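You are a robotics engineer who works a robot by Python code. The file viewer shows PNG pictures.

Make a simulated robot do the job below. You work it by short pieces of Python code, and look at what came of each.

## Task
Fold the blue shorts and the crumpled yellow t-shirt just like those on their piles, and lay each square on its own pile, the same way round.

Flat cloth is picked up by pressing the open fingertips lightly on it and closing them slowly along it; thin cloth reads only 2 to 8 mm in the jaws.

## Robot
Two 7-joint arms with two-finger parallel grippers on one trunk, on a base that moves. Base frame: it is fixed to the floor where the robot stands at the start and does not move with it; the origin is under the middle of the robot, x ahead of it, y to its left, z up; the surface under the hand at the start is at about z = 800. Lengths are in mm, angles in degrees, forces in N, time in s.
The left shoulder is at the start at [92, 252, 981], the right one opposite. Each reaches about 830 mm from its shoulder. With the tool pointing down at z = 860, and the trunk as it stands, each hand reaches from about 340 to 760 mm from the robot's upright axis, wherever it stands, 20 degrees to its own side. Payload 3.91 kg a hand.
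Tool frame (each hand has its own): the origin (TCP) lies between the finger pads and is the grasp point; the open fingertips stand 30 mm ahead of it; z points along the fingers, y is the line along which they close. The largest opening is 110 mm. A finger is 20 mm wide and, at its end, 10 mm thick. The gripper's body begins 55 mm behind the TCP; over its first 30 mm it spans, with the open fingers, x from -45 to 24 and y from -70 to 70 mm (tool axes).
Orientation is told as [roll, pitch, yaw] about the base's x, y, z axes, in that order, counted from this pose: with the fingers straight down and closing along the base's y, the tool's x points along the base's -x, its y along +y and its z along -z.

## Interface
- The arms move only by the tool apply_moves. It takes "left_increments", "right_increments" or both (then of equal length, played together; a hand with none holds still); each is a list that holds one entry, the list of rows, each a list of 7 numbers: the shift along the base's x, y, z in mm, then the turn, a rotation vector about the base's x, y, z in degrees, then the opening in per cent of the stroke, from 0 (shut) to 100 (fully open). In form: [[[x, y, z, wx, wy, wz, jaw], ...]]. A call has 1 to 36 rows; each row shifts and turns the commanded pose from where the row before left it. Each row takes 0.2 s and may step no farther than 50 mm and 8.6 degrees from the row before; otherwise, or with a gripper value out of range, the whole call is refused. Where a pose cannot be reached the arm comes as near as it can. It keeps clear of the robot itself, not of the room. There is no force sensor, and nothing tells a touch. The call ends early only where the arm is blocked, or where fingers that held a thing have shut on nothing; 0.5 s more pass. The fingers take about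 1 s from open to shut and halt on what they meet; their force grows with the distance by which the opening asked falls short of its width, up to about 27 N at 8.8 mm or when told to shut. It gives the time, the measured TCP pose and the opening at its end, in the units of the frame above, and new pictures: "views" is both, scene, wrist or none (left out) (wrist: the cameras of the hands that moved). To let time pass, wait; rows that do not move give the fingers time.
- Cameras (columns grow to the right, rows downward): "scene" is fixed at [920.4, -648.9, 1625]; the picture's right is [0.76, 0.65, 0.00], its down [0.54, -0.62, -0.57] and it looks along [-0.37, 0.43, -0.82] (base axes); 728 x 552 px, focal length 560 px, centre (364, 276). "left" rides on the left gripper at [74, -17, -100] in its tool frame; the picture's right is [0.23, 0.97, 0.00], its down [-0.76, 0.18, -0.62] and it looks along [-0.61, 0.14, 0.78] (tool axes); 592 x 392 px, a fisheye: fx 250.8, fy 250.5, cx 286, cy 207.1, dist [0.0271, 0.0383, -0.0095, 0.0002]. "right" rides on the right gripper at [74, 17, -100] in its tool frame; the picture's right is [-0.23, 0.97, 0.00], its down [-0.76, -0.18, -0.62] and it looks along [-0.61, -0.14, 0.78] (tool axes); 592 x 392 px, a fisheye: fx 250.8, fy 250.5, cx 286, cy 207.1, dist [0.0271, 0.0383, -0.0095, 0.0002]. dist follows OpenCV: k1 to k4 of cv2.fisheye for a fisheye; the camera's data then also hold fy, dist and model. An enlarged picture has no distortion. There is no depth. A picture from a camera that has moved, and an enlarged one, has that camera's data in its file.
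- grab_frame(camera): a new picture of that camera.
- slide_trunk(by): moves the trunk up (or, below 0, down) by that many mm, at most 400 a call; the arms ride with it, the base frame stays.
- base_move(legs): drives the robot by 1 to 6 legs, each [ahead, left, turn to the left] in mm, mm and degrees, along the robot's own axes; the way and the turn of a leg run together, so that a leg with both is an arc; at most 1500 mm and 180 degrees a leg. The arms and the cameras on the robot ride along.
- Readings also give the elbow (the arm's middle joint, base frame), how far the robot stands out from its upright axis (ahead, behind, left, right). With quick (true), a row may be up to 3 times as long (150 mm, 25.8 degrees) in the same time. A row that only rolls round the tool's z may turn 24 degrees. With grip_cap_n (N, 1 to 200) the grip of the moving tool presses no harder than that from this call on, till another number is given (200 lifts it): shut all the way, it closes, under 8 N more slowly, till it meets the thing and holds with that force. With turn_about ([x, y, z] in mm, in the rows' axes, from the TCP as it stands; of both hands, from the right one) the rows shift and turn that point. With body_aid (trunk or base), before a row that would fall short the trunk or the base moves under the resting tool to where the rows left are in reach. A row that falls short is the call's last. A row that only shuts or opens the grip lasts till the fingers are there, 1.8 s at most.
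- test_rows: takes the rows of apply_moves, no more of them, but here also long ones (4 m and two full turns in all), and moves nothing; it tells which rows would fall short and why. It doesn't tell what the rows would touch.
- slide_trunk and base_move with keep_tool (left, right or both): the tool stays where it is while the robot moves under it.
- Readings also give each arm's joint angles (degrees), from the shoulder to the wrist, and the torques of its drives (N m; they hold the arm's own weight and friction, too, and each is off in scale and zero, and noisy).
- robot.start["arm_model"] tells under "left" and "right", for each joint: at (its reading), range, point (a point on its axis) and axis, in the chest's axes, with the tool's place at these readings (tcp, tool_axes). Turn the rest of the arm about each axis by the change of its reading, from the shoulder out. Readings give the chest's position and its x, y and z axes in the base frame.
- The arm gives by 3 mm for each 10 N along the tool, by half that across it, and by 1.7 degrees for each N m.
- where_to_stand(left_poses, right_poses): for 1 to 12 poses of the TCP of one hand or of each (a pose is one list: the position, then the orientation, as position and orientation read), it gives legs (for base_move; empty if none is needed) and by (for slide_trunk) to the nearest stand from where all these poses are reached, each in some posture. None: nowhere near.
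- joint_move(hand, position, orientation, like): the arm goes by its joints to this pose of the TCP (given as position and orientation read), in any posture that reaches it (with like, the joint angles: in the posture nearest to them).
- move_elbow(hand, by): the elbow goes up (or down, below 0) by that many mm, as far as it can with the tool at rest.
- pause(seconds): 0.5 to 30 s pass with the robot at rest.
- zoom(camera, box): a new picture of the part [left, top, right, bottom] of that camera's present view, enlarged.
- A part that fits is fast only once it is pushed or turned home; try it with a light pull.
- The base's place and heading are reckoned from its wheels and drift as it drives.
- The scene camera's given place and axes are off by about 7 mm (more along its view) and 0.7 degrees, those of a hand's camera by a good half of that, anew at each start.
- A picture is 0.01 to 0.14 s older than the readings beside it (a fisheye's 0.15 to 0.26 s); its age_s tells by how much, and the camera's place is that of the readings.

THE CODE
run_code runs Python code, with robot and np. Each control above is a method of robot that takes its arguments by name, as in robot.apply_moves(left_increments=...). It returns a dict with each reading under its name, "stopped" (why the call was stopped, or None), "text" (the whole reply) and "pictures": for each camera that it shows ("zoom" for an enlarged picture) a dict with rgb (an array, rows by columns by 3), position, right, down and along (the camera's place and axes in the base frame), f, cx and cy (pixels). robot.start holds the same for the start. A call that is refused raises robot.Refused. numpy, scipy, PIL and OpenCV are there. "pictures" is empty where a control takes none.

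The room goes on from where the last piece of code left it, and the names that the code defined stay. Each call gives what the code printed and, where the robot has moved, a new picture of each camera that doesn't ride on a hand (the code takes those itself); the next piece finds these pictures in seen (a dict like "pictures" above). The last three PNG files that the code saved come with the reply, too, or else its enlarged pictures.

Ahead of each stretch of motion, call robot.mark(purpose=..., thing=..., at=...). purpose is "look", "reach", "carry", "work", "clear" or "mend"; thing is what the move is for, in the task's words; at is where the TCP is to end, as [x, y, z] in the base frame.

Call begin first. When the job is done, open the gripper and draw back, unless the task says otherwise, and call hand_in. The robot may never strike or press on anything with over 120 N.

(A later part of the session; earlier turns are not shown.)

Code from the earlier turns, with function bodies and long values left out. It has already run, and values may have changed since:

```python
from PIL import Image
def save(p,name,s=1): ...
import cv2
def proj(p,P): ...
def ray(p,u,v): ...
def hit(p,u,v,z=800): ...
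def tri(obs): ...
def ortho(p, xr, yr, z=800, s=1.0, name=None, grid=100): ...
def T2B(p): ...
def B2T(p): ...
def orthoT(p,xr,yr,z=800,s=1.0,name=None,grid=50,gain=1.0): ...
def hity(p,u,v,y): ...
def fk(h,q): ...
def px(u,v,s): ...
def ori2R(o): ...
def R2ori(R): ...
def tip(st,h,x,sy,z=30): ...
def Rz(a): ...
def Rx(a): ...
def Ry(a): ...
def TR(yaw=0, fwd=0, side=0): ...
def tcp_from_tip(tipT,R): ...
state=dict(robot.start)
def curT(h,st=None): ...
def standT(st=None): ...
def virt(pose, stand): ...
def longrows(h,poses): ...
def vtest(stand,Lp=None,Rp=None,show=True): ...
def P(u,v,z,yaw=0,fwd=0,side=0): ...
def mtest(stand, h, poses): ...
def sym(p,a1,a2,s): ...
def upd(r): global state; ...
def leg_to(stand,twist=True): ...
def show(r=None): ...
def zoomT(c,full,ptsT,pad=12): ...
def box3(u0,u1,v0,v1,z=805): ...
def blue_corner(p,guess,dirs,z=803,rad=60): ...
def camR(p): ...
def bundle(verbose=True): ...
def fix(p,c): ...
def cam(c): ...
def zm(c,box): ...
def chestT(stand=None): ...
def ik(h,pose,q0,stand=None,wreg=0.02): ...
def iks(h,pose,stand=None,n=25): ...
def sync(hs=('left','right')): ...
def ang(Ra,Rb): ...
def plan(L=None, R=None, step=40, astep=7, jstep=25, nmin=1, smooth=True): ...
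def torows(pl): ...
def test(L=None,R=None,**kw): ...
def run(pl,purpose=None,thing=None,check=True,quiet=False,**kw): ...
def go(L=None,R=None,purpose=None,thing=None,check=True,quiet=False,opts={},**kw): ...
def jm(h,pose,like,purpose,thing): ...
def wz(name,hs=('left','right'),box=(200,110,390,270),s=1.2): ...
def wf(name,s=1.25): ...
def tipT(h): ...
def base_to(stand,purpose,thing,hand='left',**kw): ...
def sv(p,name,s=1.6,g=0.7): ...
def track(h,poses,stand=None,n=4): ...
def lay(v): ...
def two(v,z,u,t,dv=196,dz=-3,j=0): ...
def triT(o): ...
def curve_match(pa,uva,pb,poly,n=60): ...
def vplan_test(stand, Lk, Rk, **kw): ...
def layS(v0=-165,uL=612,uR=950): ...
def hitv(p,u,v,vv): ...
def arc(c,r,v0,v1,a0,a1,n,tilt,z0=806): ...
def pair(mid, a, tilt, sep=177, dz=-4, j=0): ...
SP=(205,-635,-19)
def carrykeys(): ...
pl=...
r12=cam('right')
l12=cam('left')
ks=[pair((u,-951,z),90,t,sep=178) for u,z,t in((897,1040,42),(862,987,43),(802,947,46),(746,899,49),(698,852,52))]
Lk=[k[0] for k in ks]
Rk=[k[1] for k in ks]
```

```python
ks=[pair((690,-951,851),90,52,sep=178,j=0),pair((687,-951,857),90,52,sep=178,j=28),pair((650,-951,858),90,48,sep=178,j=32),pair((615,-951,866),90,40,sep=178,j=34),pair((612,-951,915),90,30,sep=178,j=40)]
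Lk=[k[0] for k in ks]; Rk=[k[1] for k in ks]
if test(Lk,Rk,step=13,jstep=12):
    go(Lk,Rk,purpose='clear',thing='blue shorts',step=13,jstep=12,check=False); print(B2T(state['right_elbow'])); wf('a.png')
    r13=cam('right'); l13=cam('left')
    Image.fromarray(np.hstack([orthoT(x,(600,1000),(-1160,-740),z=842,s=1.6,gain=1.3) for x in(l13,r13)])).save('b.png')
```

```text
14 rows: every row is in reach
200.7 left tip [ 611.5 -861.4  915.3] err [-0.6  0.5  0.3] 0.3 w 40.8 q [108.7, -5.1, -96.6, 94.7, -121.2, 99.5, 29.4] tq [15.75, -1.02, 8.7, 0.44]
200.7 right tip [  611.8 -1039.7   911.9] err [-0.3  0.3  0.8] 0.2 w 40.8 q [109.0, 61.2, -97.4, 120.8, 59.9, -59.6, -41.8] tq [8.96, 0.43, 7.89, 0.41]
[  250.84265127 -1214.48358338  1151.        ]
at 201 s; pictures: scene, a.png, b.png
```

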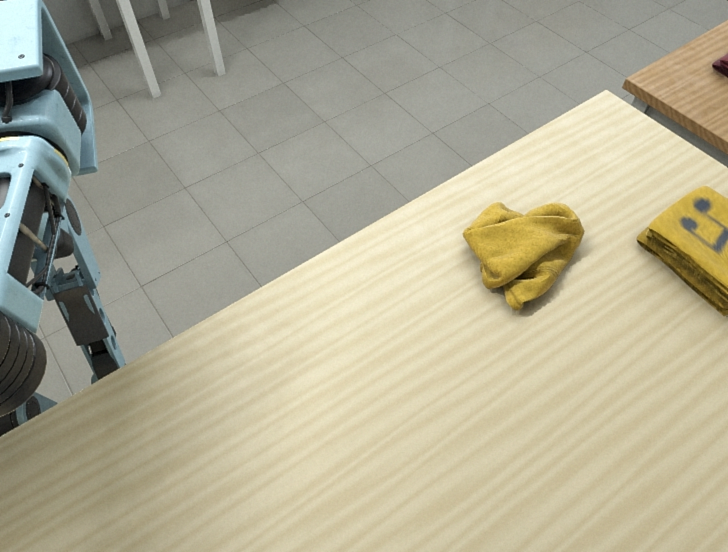

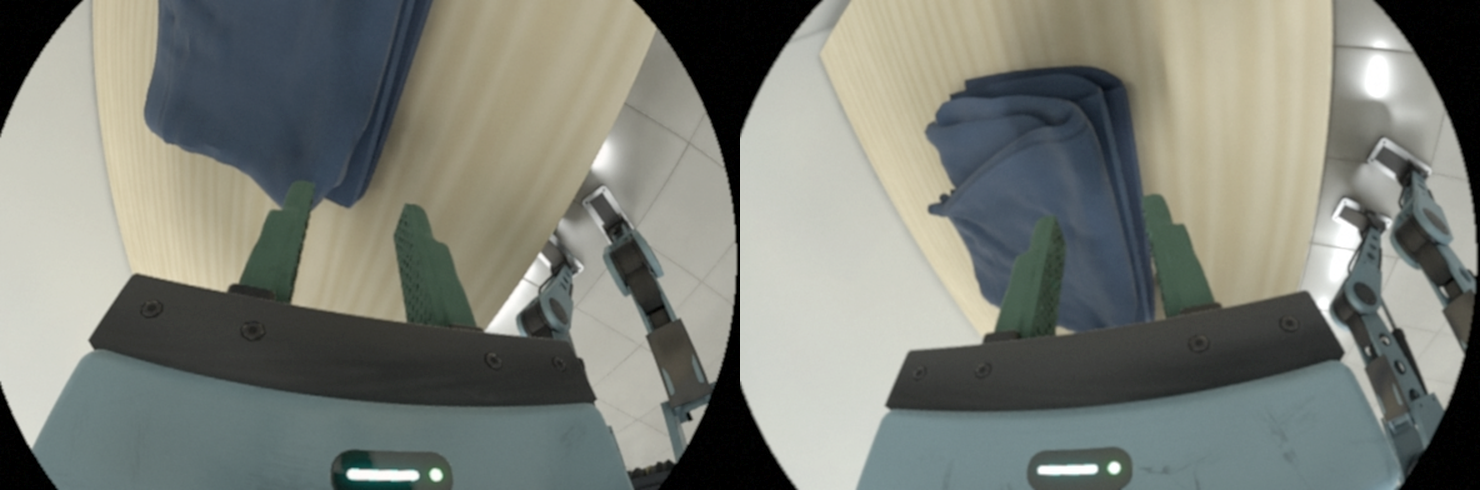

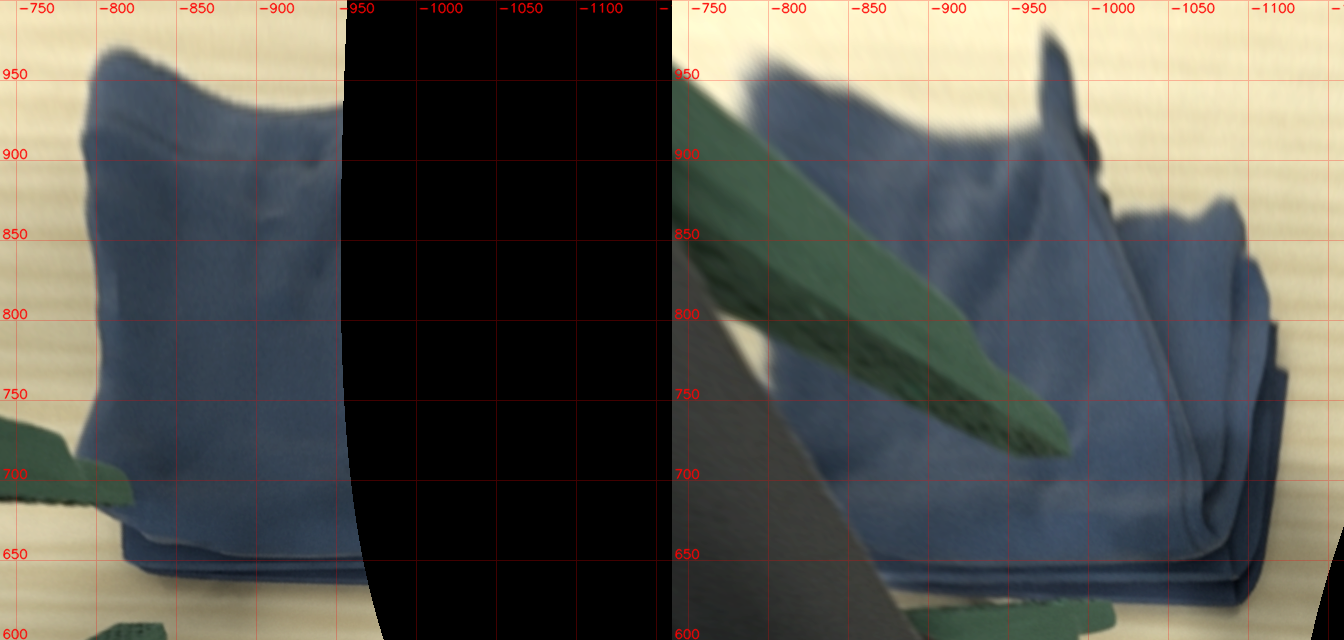

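```python
Lk=[(P(640,-800,980,65,0,-15),60),(P(720,-640,1060,0,10),70)]; Rk=[(P(640,-1020,980,65,0,-15),80),(P(705,-950,1080,0,0),110)]
if test(Lk,Rk,step=36,astep=8.3):
    go(Lk,Rk,purpose='clear',thing='blue shorts',step=36,astep=8.3,check=False); wf('a.png')
    r14=cam('right'); l14=cam('left')
    zr_=zoomT('right',r14,box3(630,940,-1130,-780,840),2); zl_=zoomT('left',l14,box3(630,940,-1130,-780,840),2)
    orthoT([r14,zr_],(600,1000),(-1160,-740),z=845,s=2.4,gain=1.5,name='b.png'); sv(zl_,'c.png',2,0.55)
```

```text
13 rows: every row is in reach
203.9 left tip [ 719.6 -639.7 1061.4] err [-0.4  0.4  1.5] 0.1 w 71.1 q [121.7, 38.1, -81.7, 108.6, -89.3, 100.7, -90.1] tq [15.92, 0.11, 8.84, -0.98]
203.9 right tip [ 704.4 -949.8 1080.9] err [-0.6  0.1  0.9] 0.2 w 108.1 q [125.6, 21.4, -87.2, 71.9, 98.9, -100.4, 31.8] tq [13.34, 0.88, 7.34, -1.07]
at 204 s; pictures: scene, a.png, b.png, c.png
```

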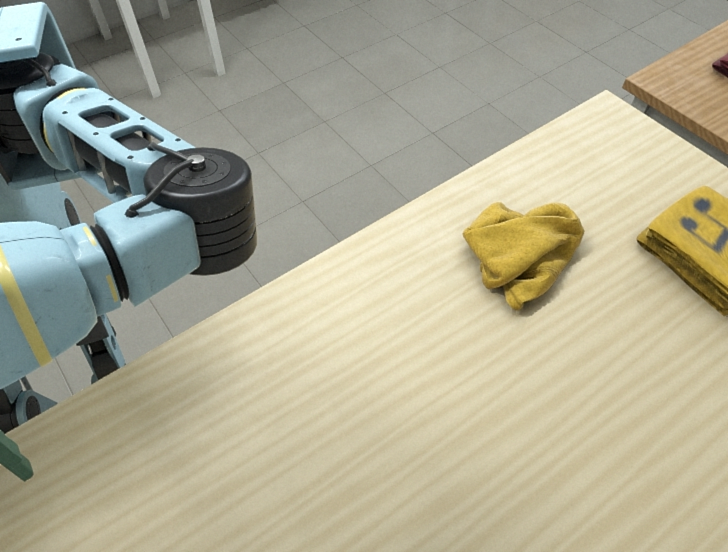

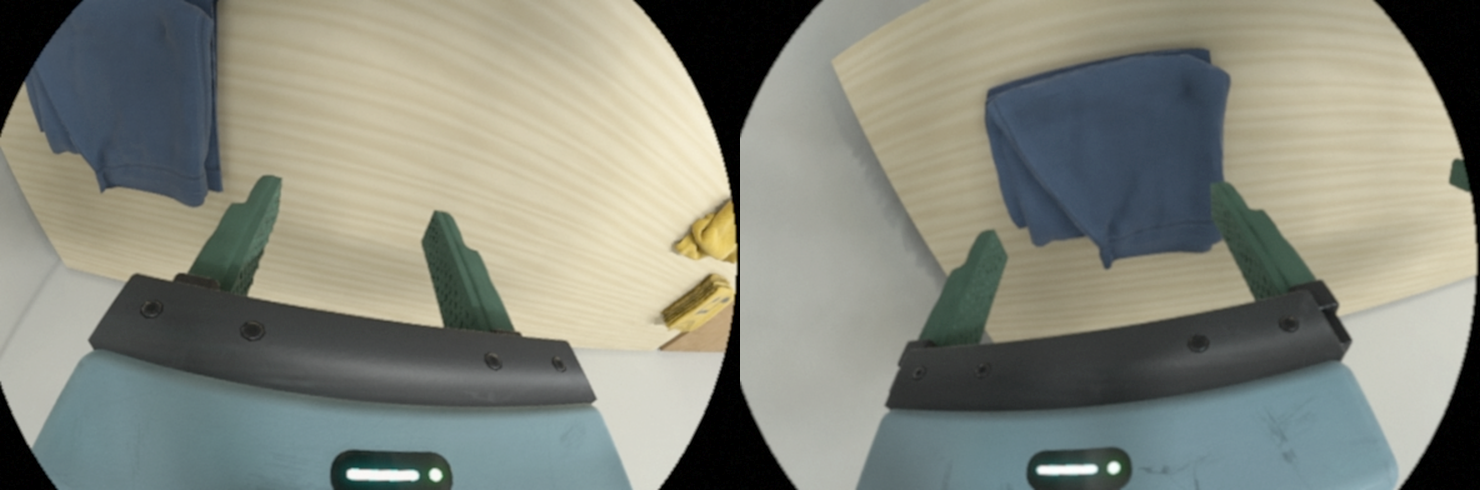

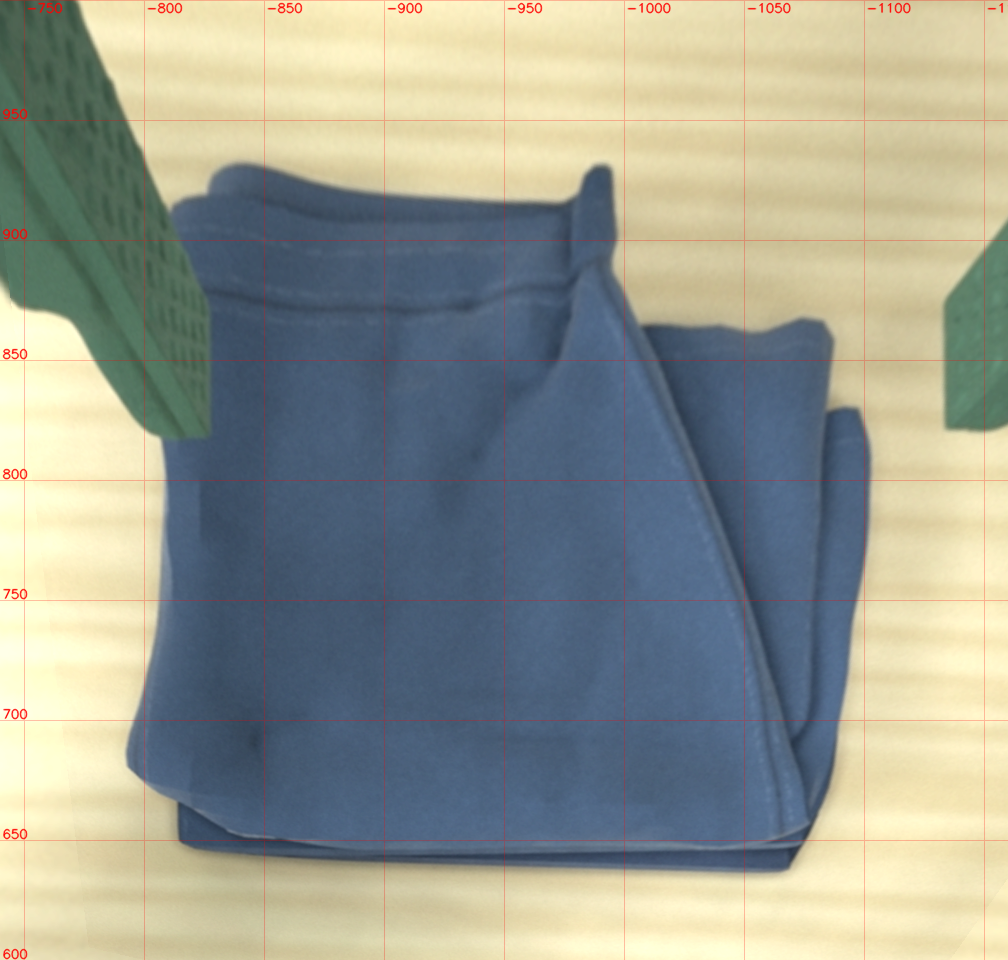

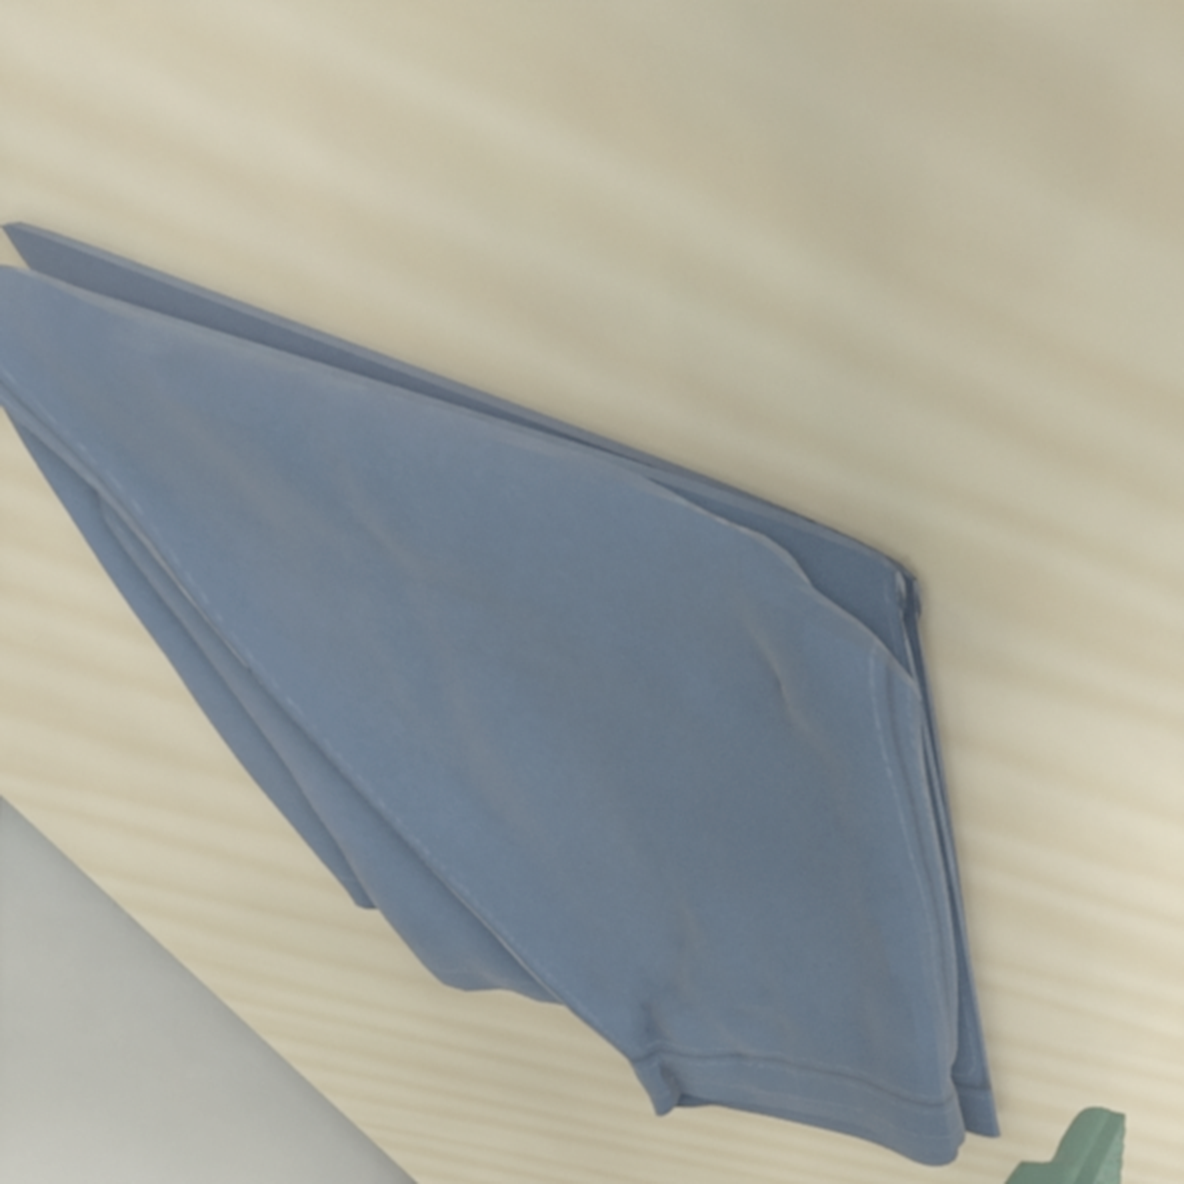

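```python
def opx(p,u,v,z): return tuple(proj(p,T2B([u,v,z])))
print('tab',triT([(zl_,*px(663,1113,2)),(zr_,*opx(zr_,931,-990,845))]))
print('waist left',triT([(zl_,*px(938,1163,2)),(zr_,*opx(zr_,931,-838,845))]))
print('hem corner',triT([(zl_,*px(465,990,2)),(zr_,*opx(zr_,866,-1080,845))]))
print('dent',triT([(zl_,*px(783,695,2)),(zr_,*opx(zr_,692,-845,845))]))
print('pile corner',triT([(zl_,*px(897,570,2)),(zr_,*opx(zr_,648,-816,845))]))
sv(zm('left',[2,20,200,180]),'a.png',2,0.55)
```

```text
tab (array([ 912.7, -985.9,  871.4]), array([2.8, 2.8]))
waist left (array([ 930.6, -838.5,  848.9]), array([2.3, 2.3]))
hem corner (array([  868. , -1078.6,   849.7]), array([4.2, 4.2]))
dent (array([ 691.8, -848.9,  862.2]), array([2.8, 2.8]))
pile corner (array([ 650.8, -811.8,  831.8]), array([2., 2.]))
at 204 s; pictures: a.png
```

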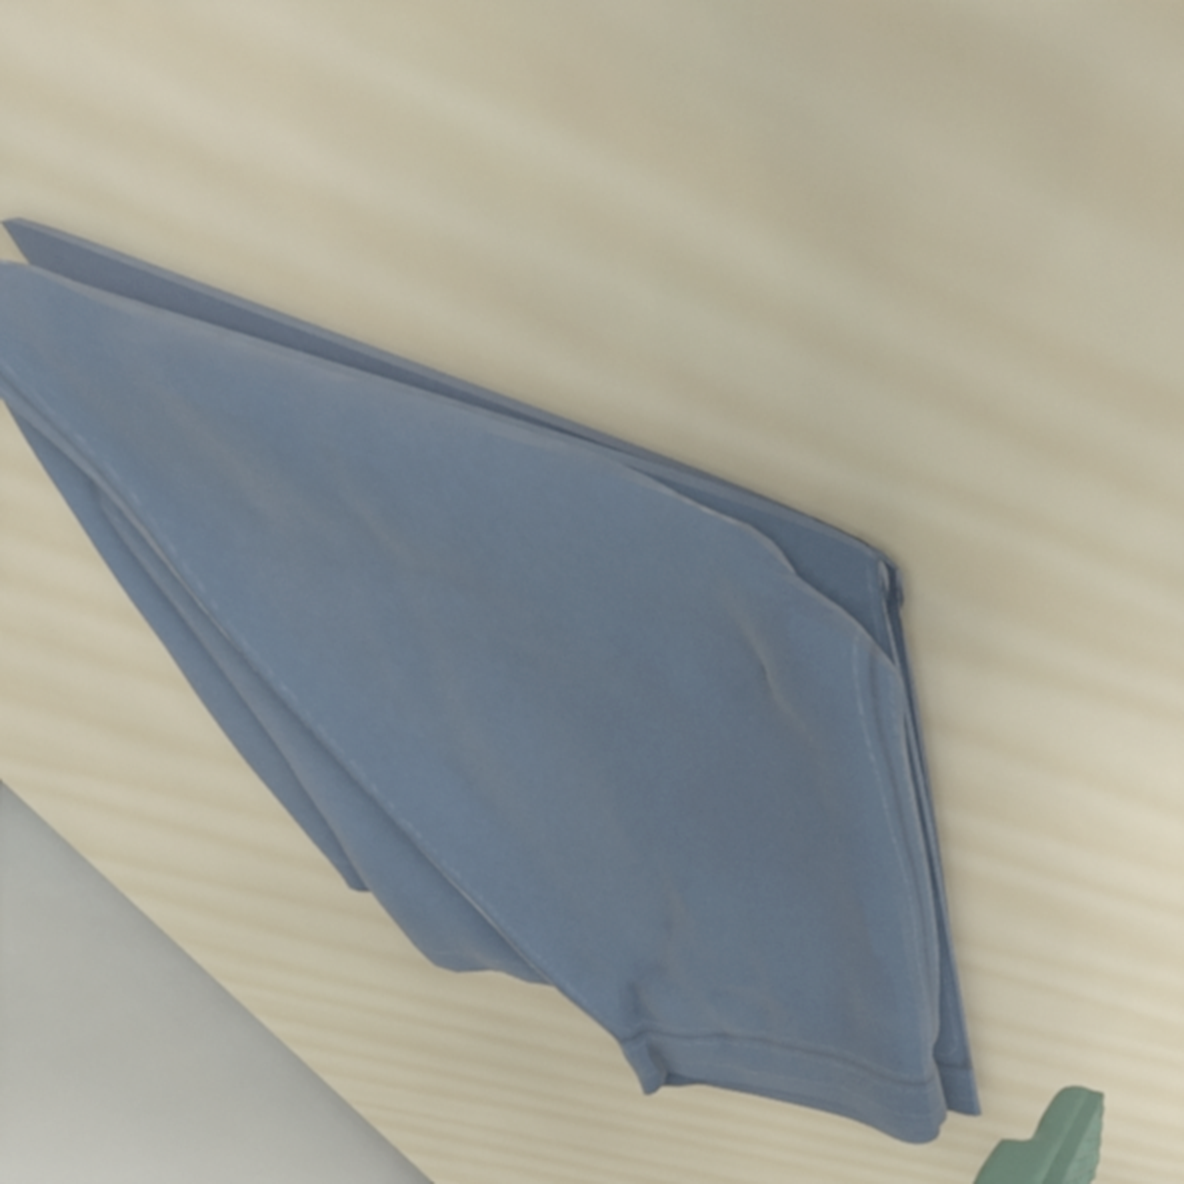

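```python
Rk=[(P(870,-955,910,0,36),4),(P(897,-958,858,0,40),4),(P(897,-985,850,0,40),4),(P(897,-1000,847,0,40),4),(P(897,-1022,849,0,40),4),(P(865,-1010,920,0,34),20),(P(740,-930,1060,0,10),70)]
if test(None,Rk,step=30):
    go(R=Rk[:2],purpose='work',thing='blue shorts',step=36,check=False)
    go(R=Rk[2:5],step=12,check=False)
    go(R=Rk[5:],purpose='clear',thing='blue shorts',step=40,check=False)
    r14=cam('right'); zr_=zoomT('right',r14,box3(660,940,-1130,-780,840),2)
    orthoT([r14,zr_],(600,1000),(-1160,-740),z=845,s=2,gain=1.5,name='b.png'); sv(zm('left',[2,20,200,180]),'a.png',1.6,0.55)
```

```text
23 rows: every row is in reach
206.3 right tip [ 896.3 -958.6  858.5] err [-0.5 -0.5  0.6] 0.3 w 4.1 q [100.9, 10.8, -93.8, 49.2, 65.4, -41.0, 30.0] tq [14.99, -0.76, 6.48, 0.18]
207.9 right tip [  896.6 -1021.6   848.8] err [-0.3  0.3 -0.1] 0.3 w 4.1 q [98.8, 13.1, -89.4, 41.6, 72.8, -38.8, 15.0] tq [15.56, -0.39, 5.75, 0.05]
210.4 right tip [ 739.2 -929.8 1061.2] err [-0.8  0.3  1.2] 0.1 w 70.4 q [123.8, 20.8, -87.9, 75.4, 92.2, -90.0, 35.3] tq [13.27, -0.25, 7.81, -1.1]
at 210 s; pictures: scene, b.png, a.png
```

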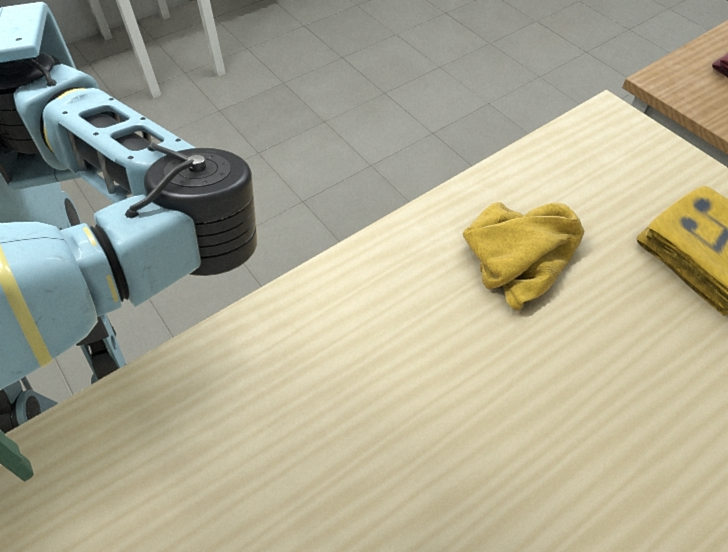

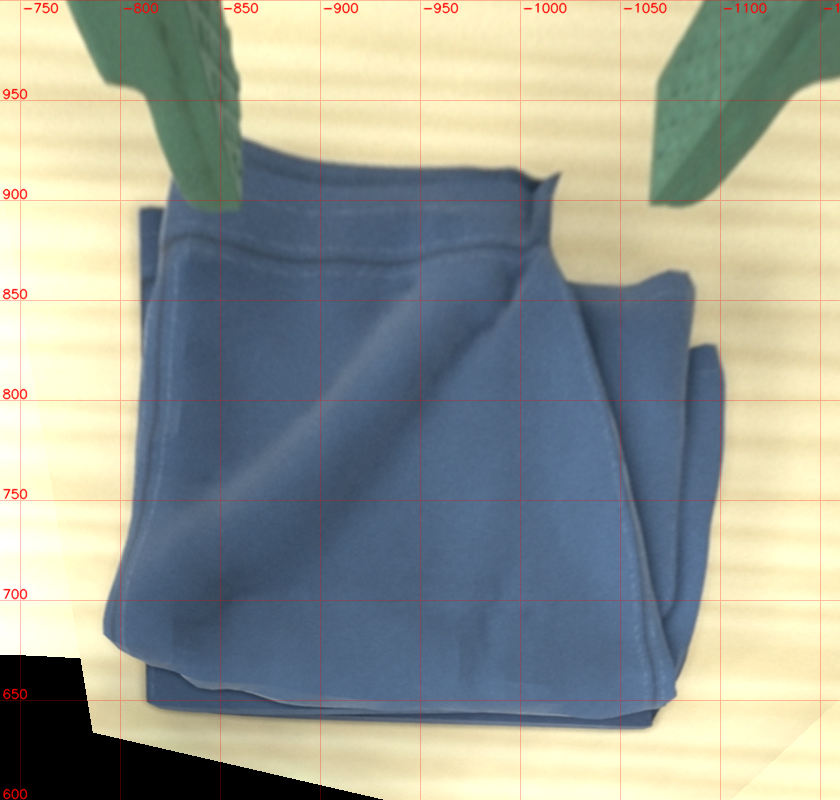

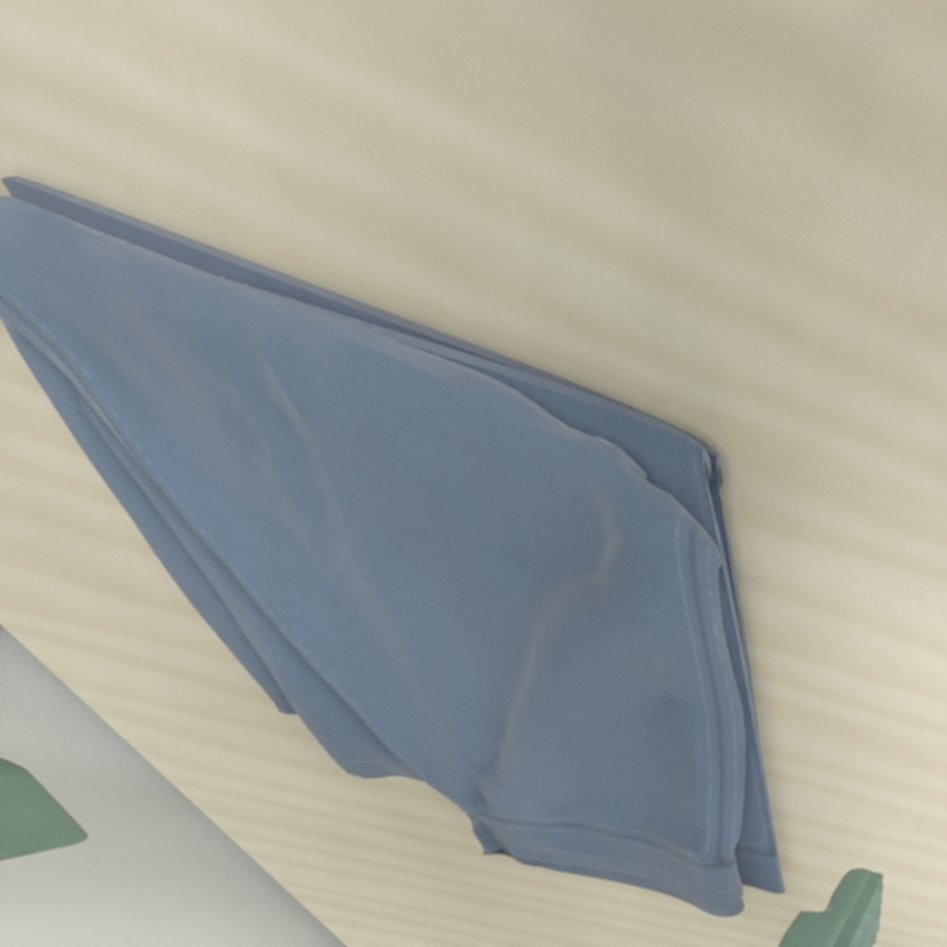

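```python
Lk=[(P(880,-885,900,-20,28),4),(P(892,-890,862,-20,30),4),(P(892,-890,845,-20,30),4),(P(893,-873,845,-20,30),4),(P(885,-868,900,-20,28),20),(P(720,-640,1060,0,10),70)]
if test(Lk,None,step=36):
    go(L=Lk[:3],purpose='mend',thing='blue shorts',step=30,check=False)
    go(L=Lk[3:4],step=6,check=False)
    go(L=Lk[4:],purpose='clear',thing='blue shorts',step=40,check=False)
    r14=cam('right'); zr_=zoomT('right',r14,box3(660,940,-1130,-780,840),2)
    orthoT([r14,zr_],(600,1000),(-1160,-740),z=845,s=2,gain=1.5,name='b.png'); sv(zm('left',[2,20,200,180]),'a.png',1.6,0.55)
```

```text
23 rows: every row is in reach
213.9 left tip [ 891.1 -890.6  849.1] err [-0.9 -0.6  4.1] 0.1 w 4.4 q [100.9, -13.6, -93.1, 21.8, -115.2, 55.4, -135.8] tq [17.35, -0.7, 3.38, 0.28]
214.9 left tip [ 892.  -875.7  848.7] err [-1.1 -2.5  3.6] 0.4 w 4.4 q [101.5, -6.4, -94.6, 34.4, -117.2, 56.9, -129.6] tq [17.28, 0.46, 4.11, -0.27]
217.7 left tip [ 718.5 -640.  1061.3] err [-1.5  0.   1.3] 0.1 w 70.4 q [122.5, 38.2, -82.4, 109.0, -89.0, 100.2, -89.8] tq [15.82, 0.0, 8.59, -1.44]
at 218 s; pictures: scene, b.png, a.png
```

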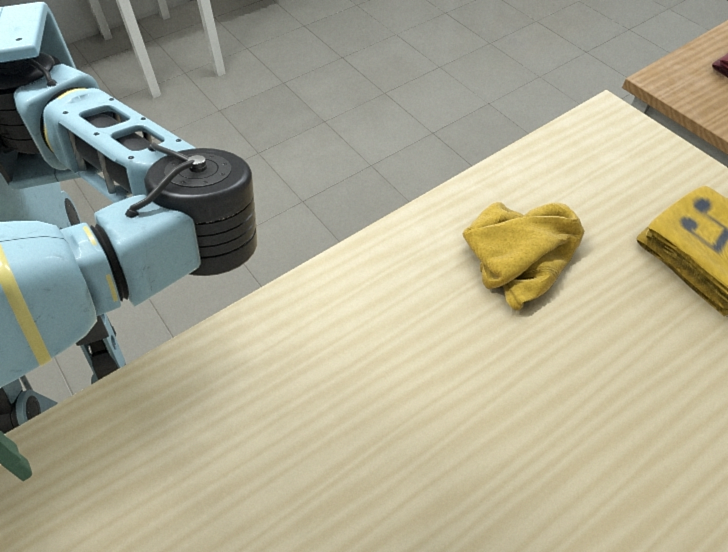

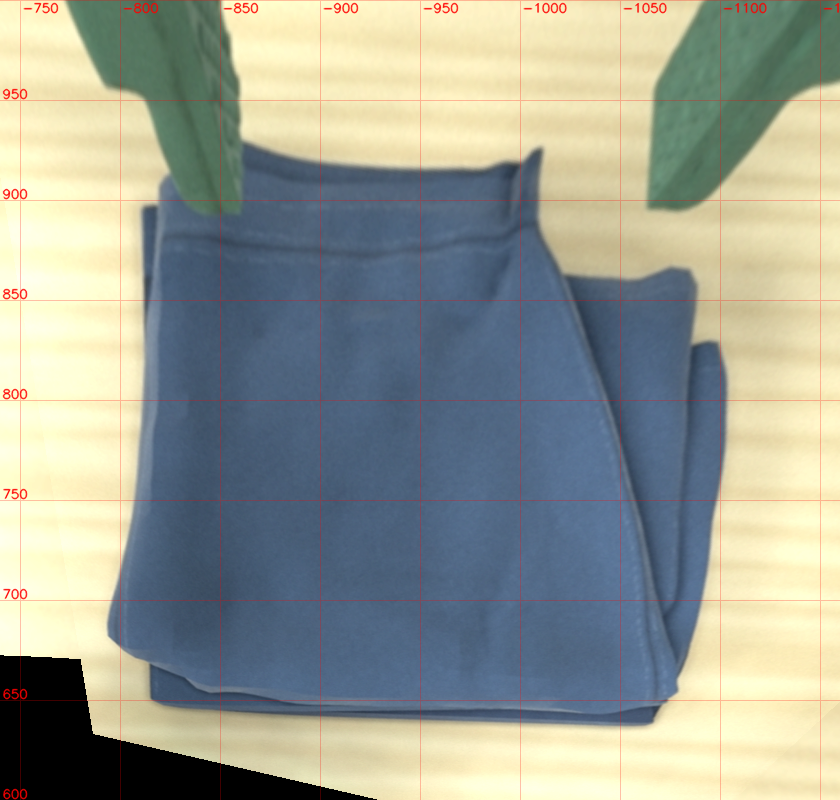

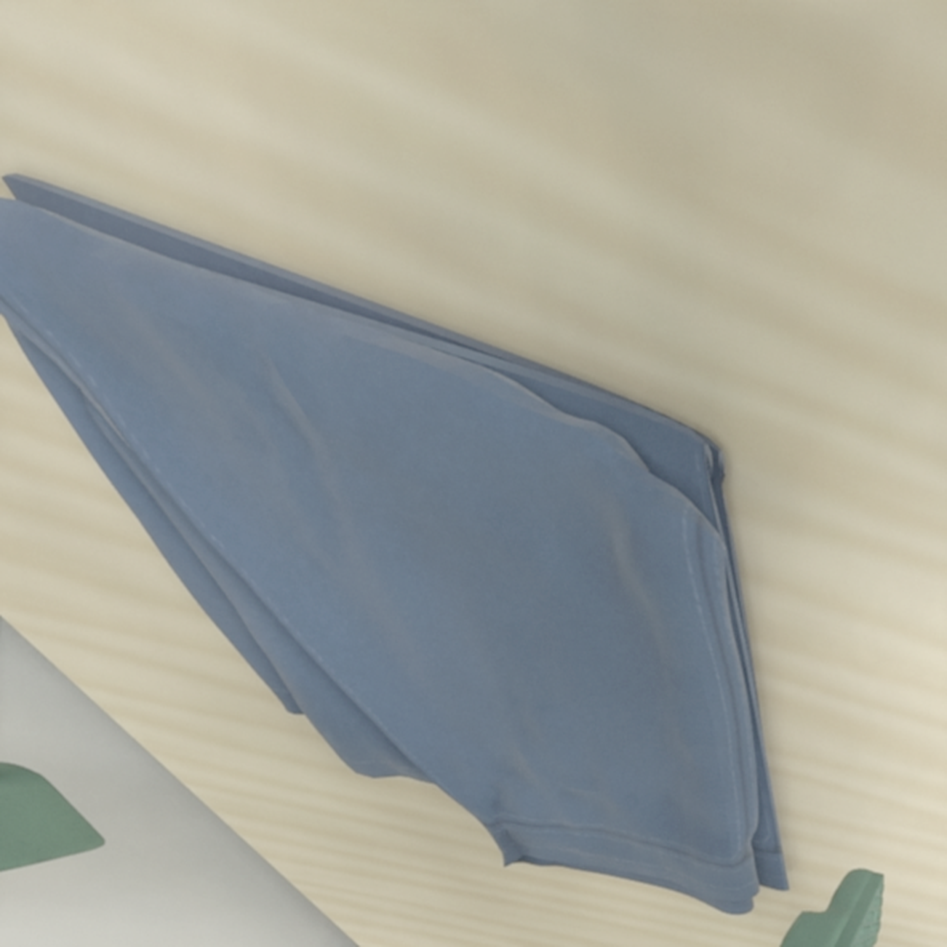

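```python
sT=zm('scene',[450,185,600,325]); sv(sT,'c.png',1.8,0.9)
base_to((230,120,0),'reach','yellow t-shirt')
l15=cam('left'); r15=cam('right'); wf('a.png')
Image.fromarray(np.hstack([orthoT(x,(520,1150),(0,680),z=850,s=1.1) for x in(l15,r15)])).save('b.png')
```

```text
t 224.8 stopped None stand [2.292e+02 1.062e+02 1.000e-01] chest [279.9, 50.0, 1177.7]
left tip [ 714.1  275.9 1061.3] ori [ -0.2 -10.   19.6] w 70.4 q [122.5, 38.1, -82.4, 108.8, -88.9, 100.1, -89.8]
right tip [ 829.9   10.4 1060.6] ori [-0.  -9.9 19.5] w 70.4 q [123.9, 20.7, -87.8, 75.2, 92.3, -90.1, 35.1]
at 225 s; pictures: scene, c.png, a.png, b.png
```

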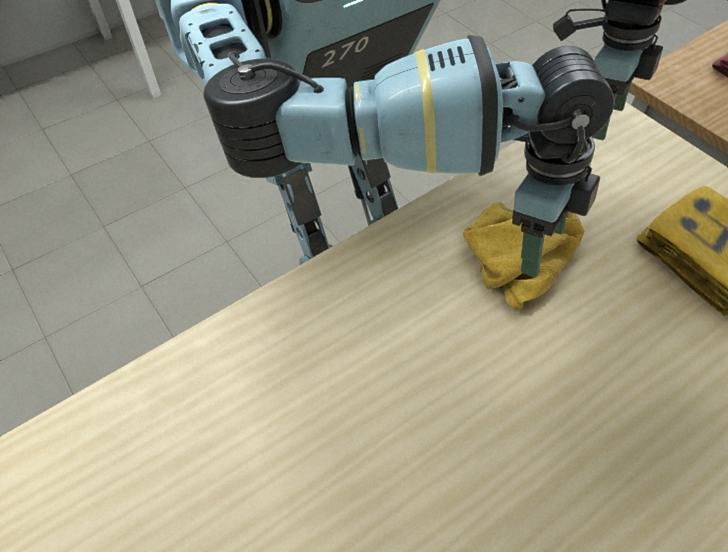

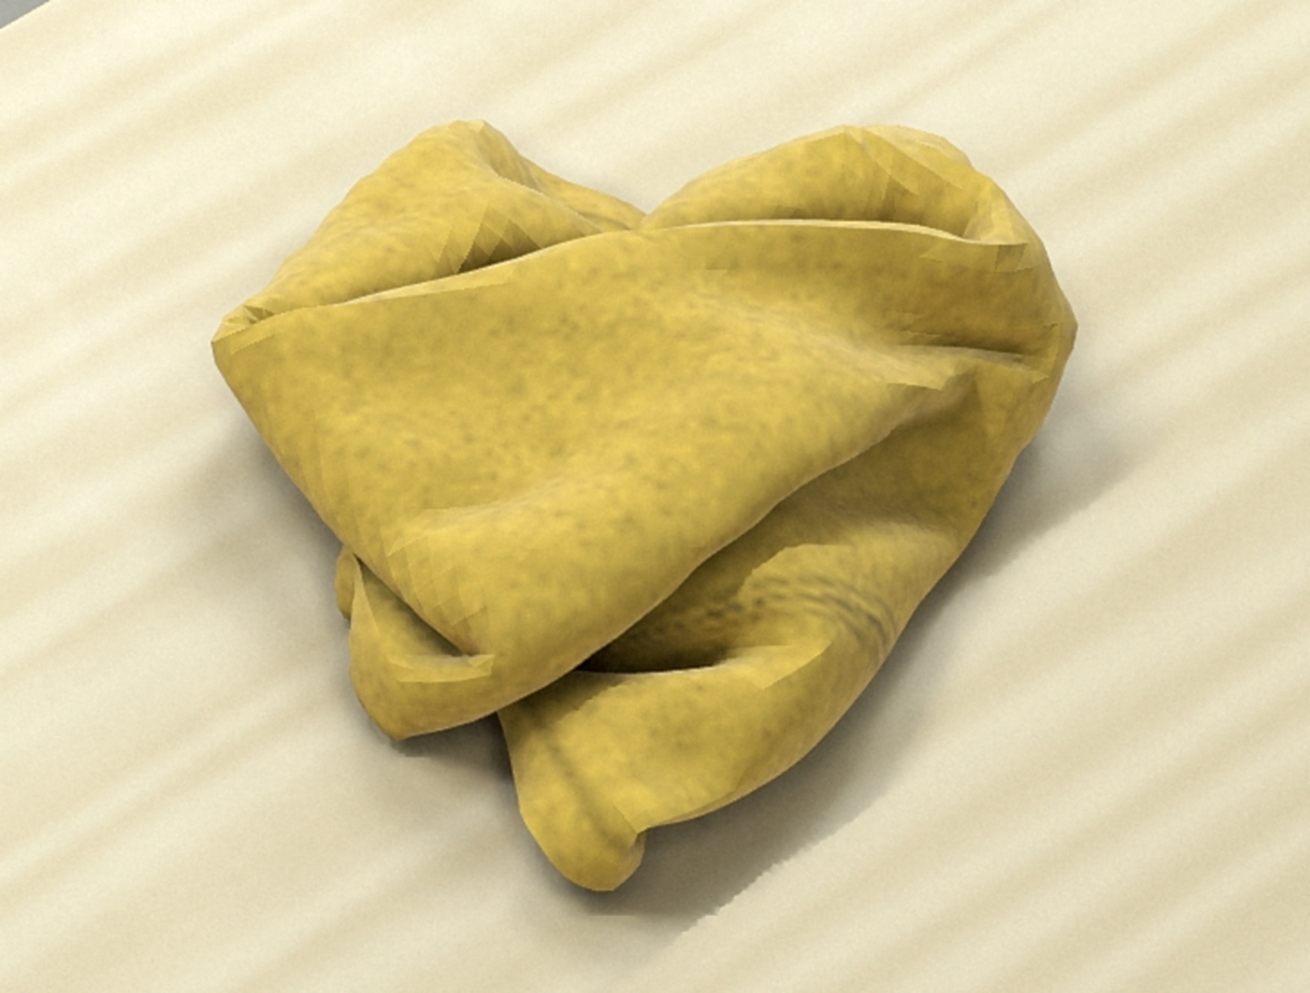

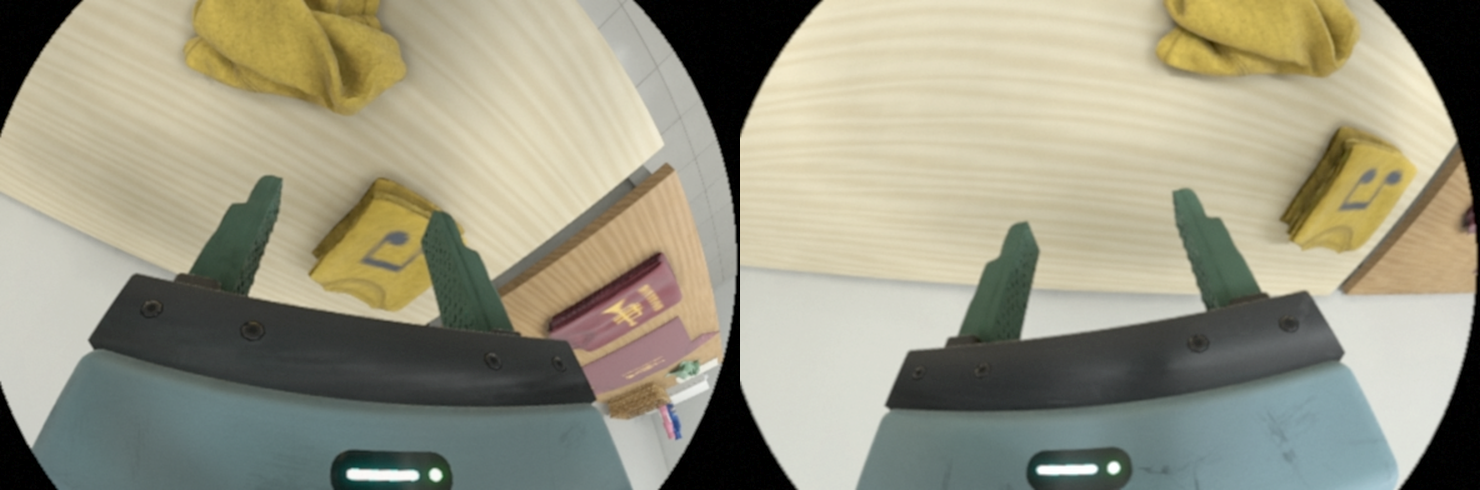

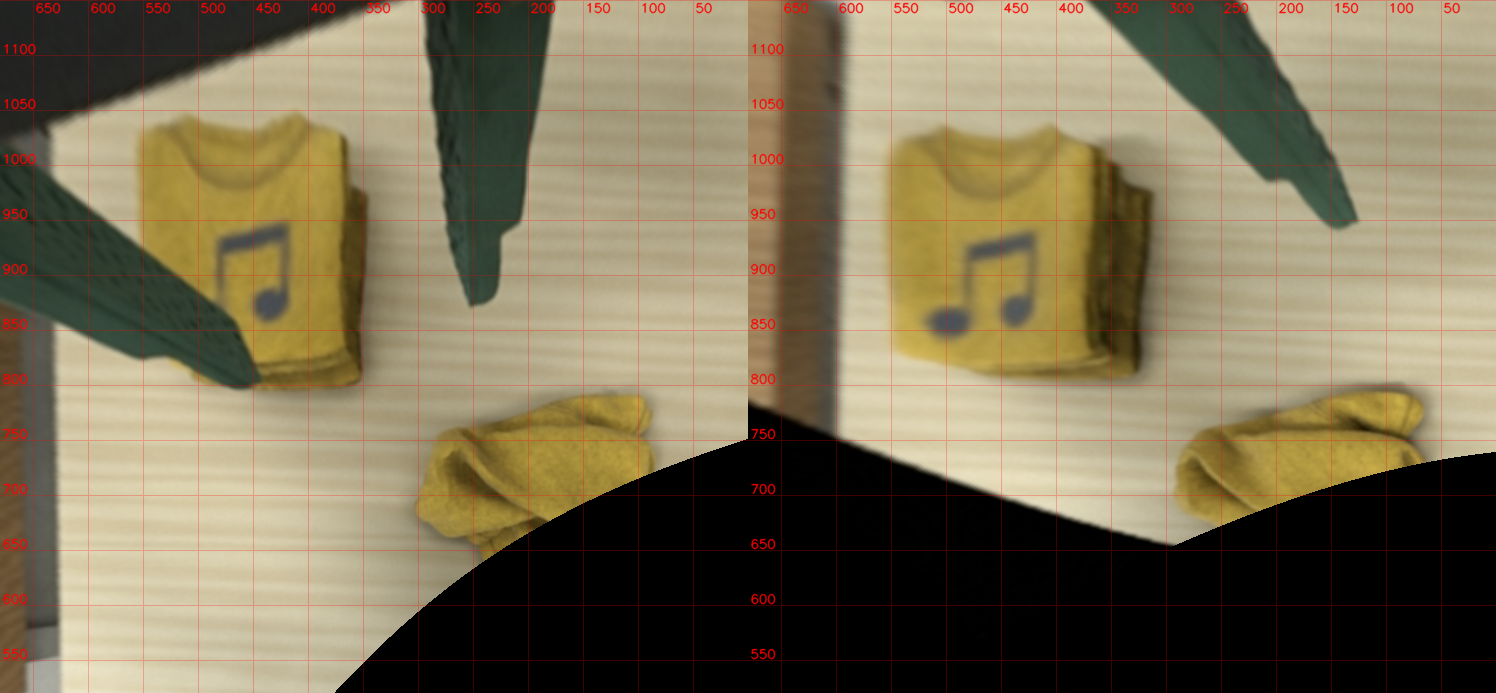

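```python
zpl=zm('left',[240,135,365,255]); zpr=zm('right',[425,92,548,210]); sv(zpl,'a.png',2,0.8); sv(zpr,'b.png',2.2,0.8)
sv(zm('right',[425,100,495,205]),'c.png',2.2,0.6)
```

```text
at 225 s; pictures: a.png, b.png, c.png
```

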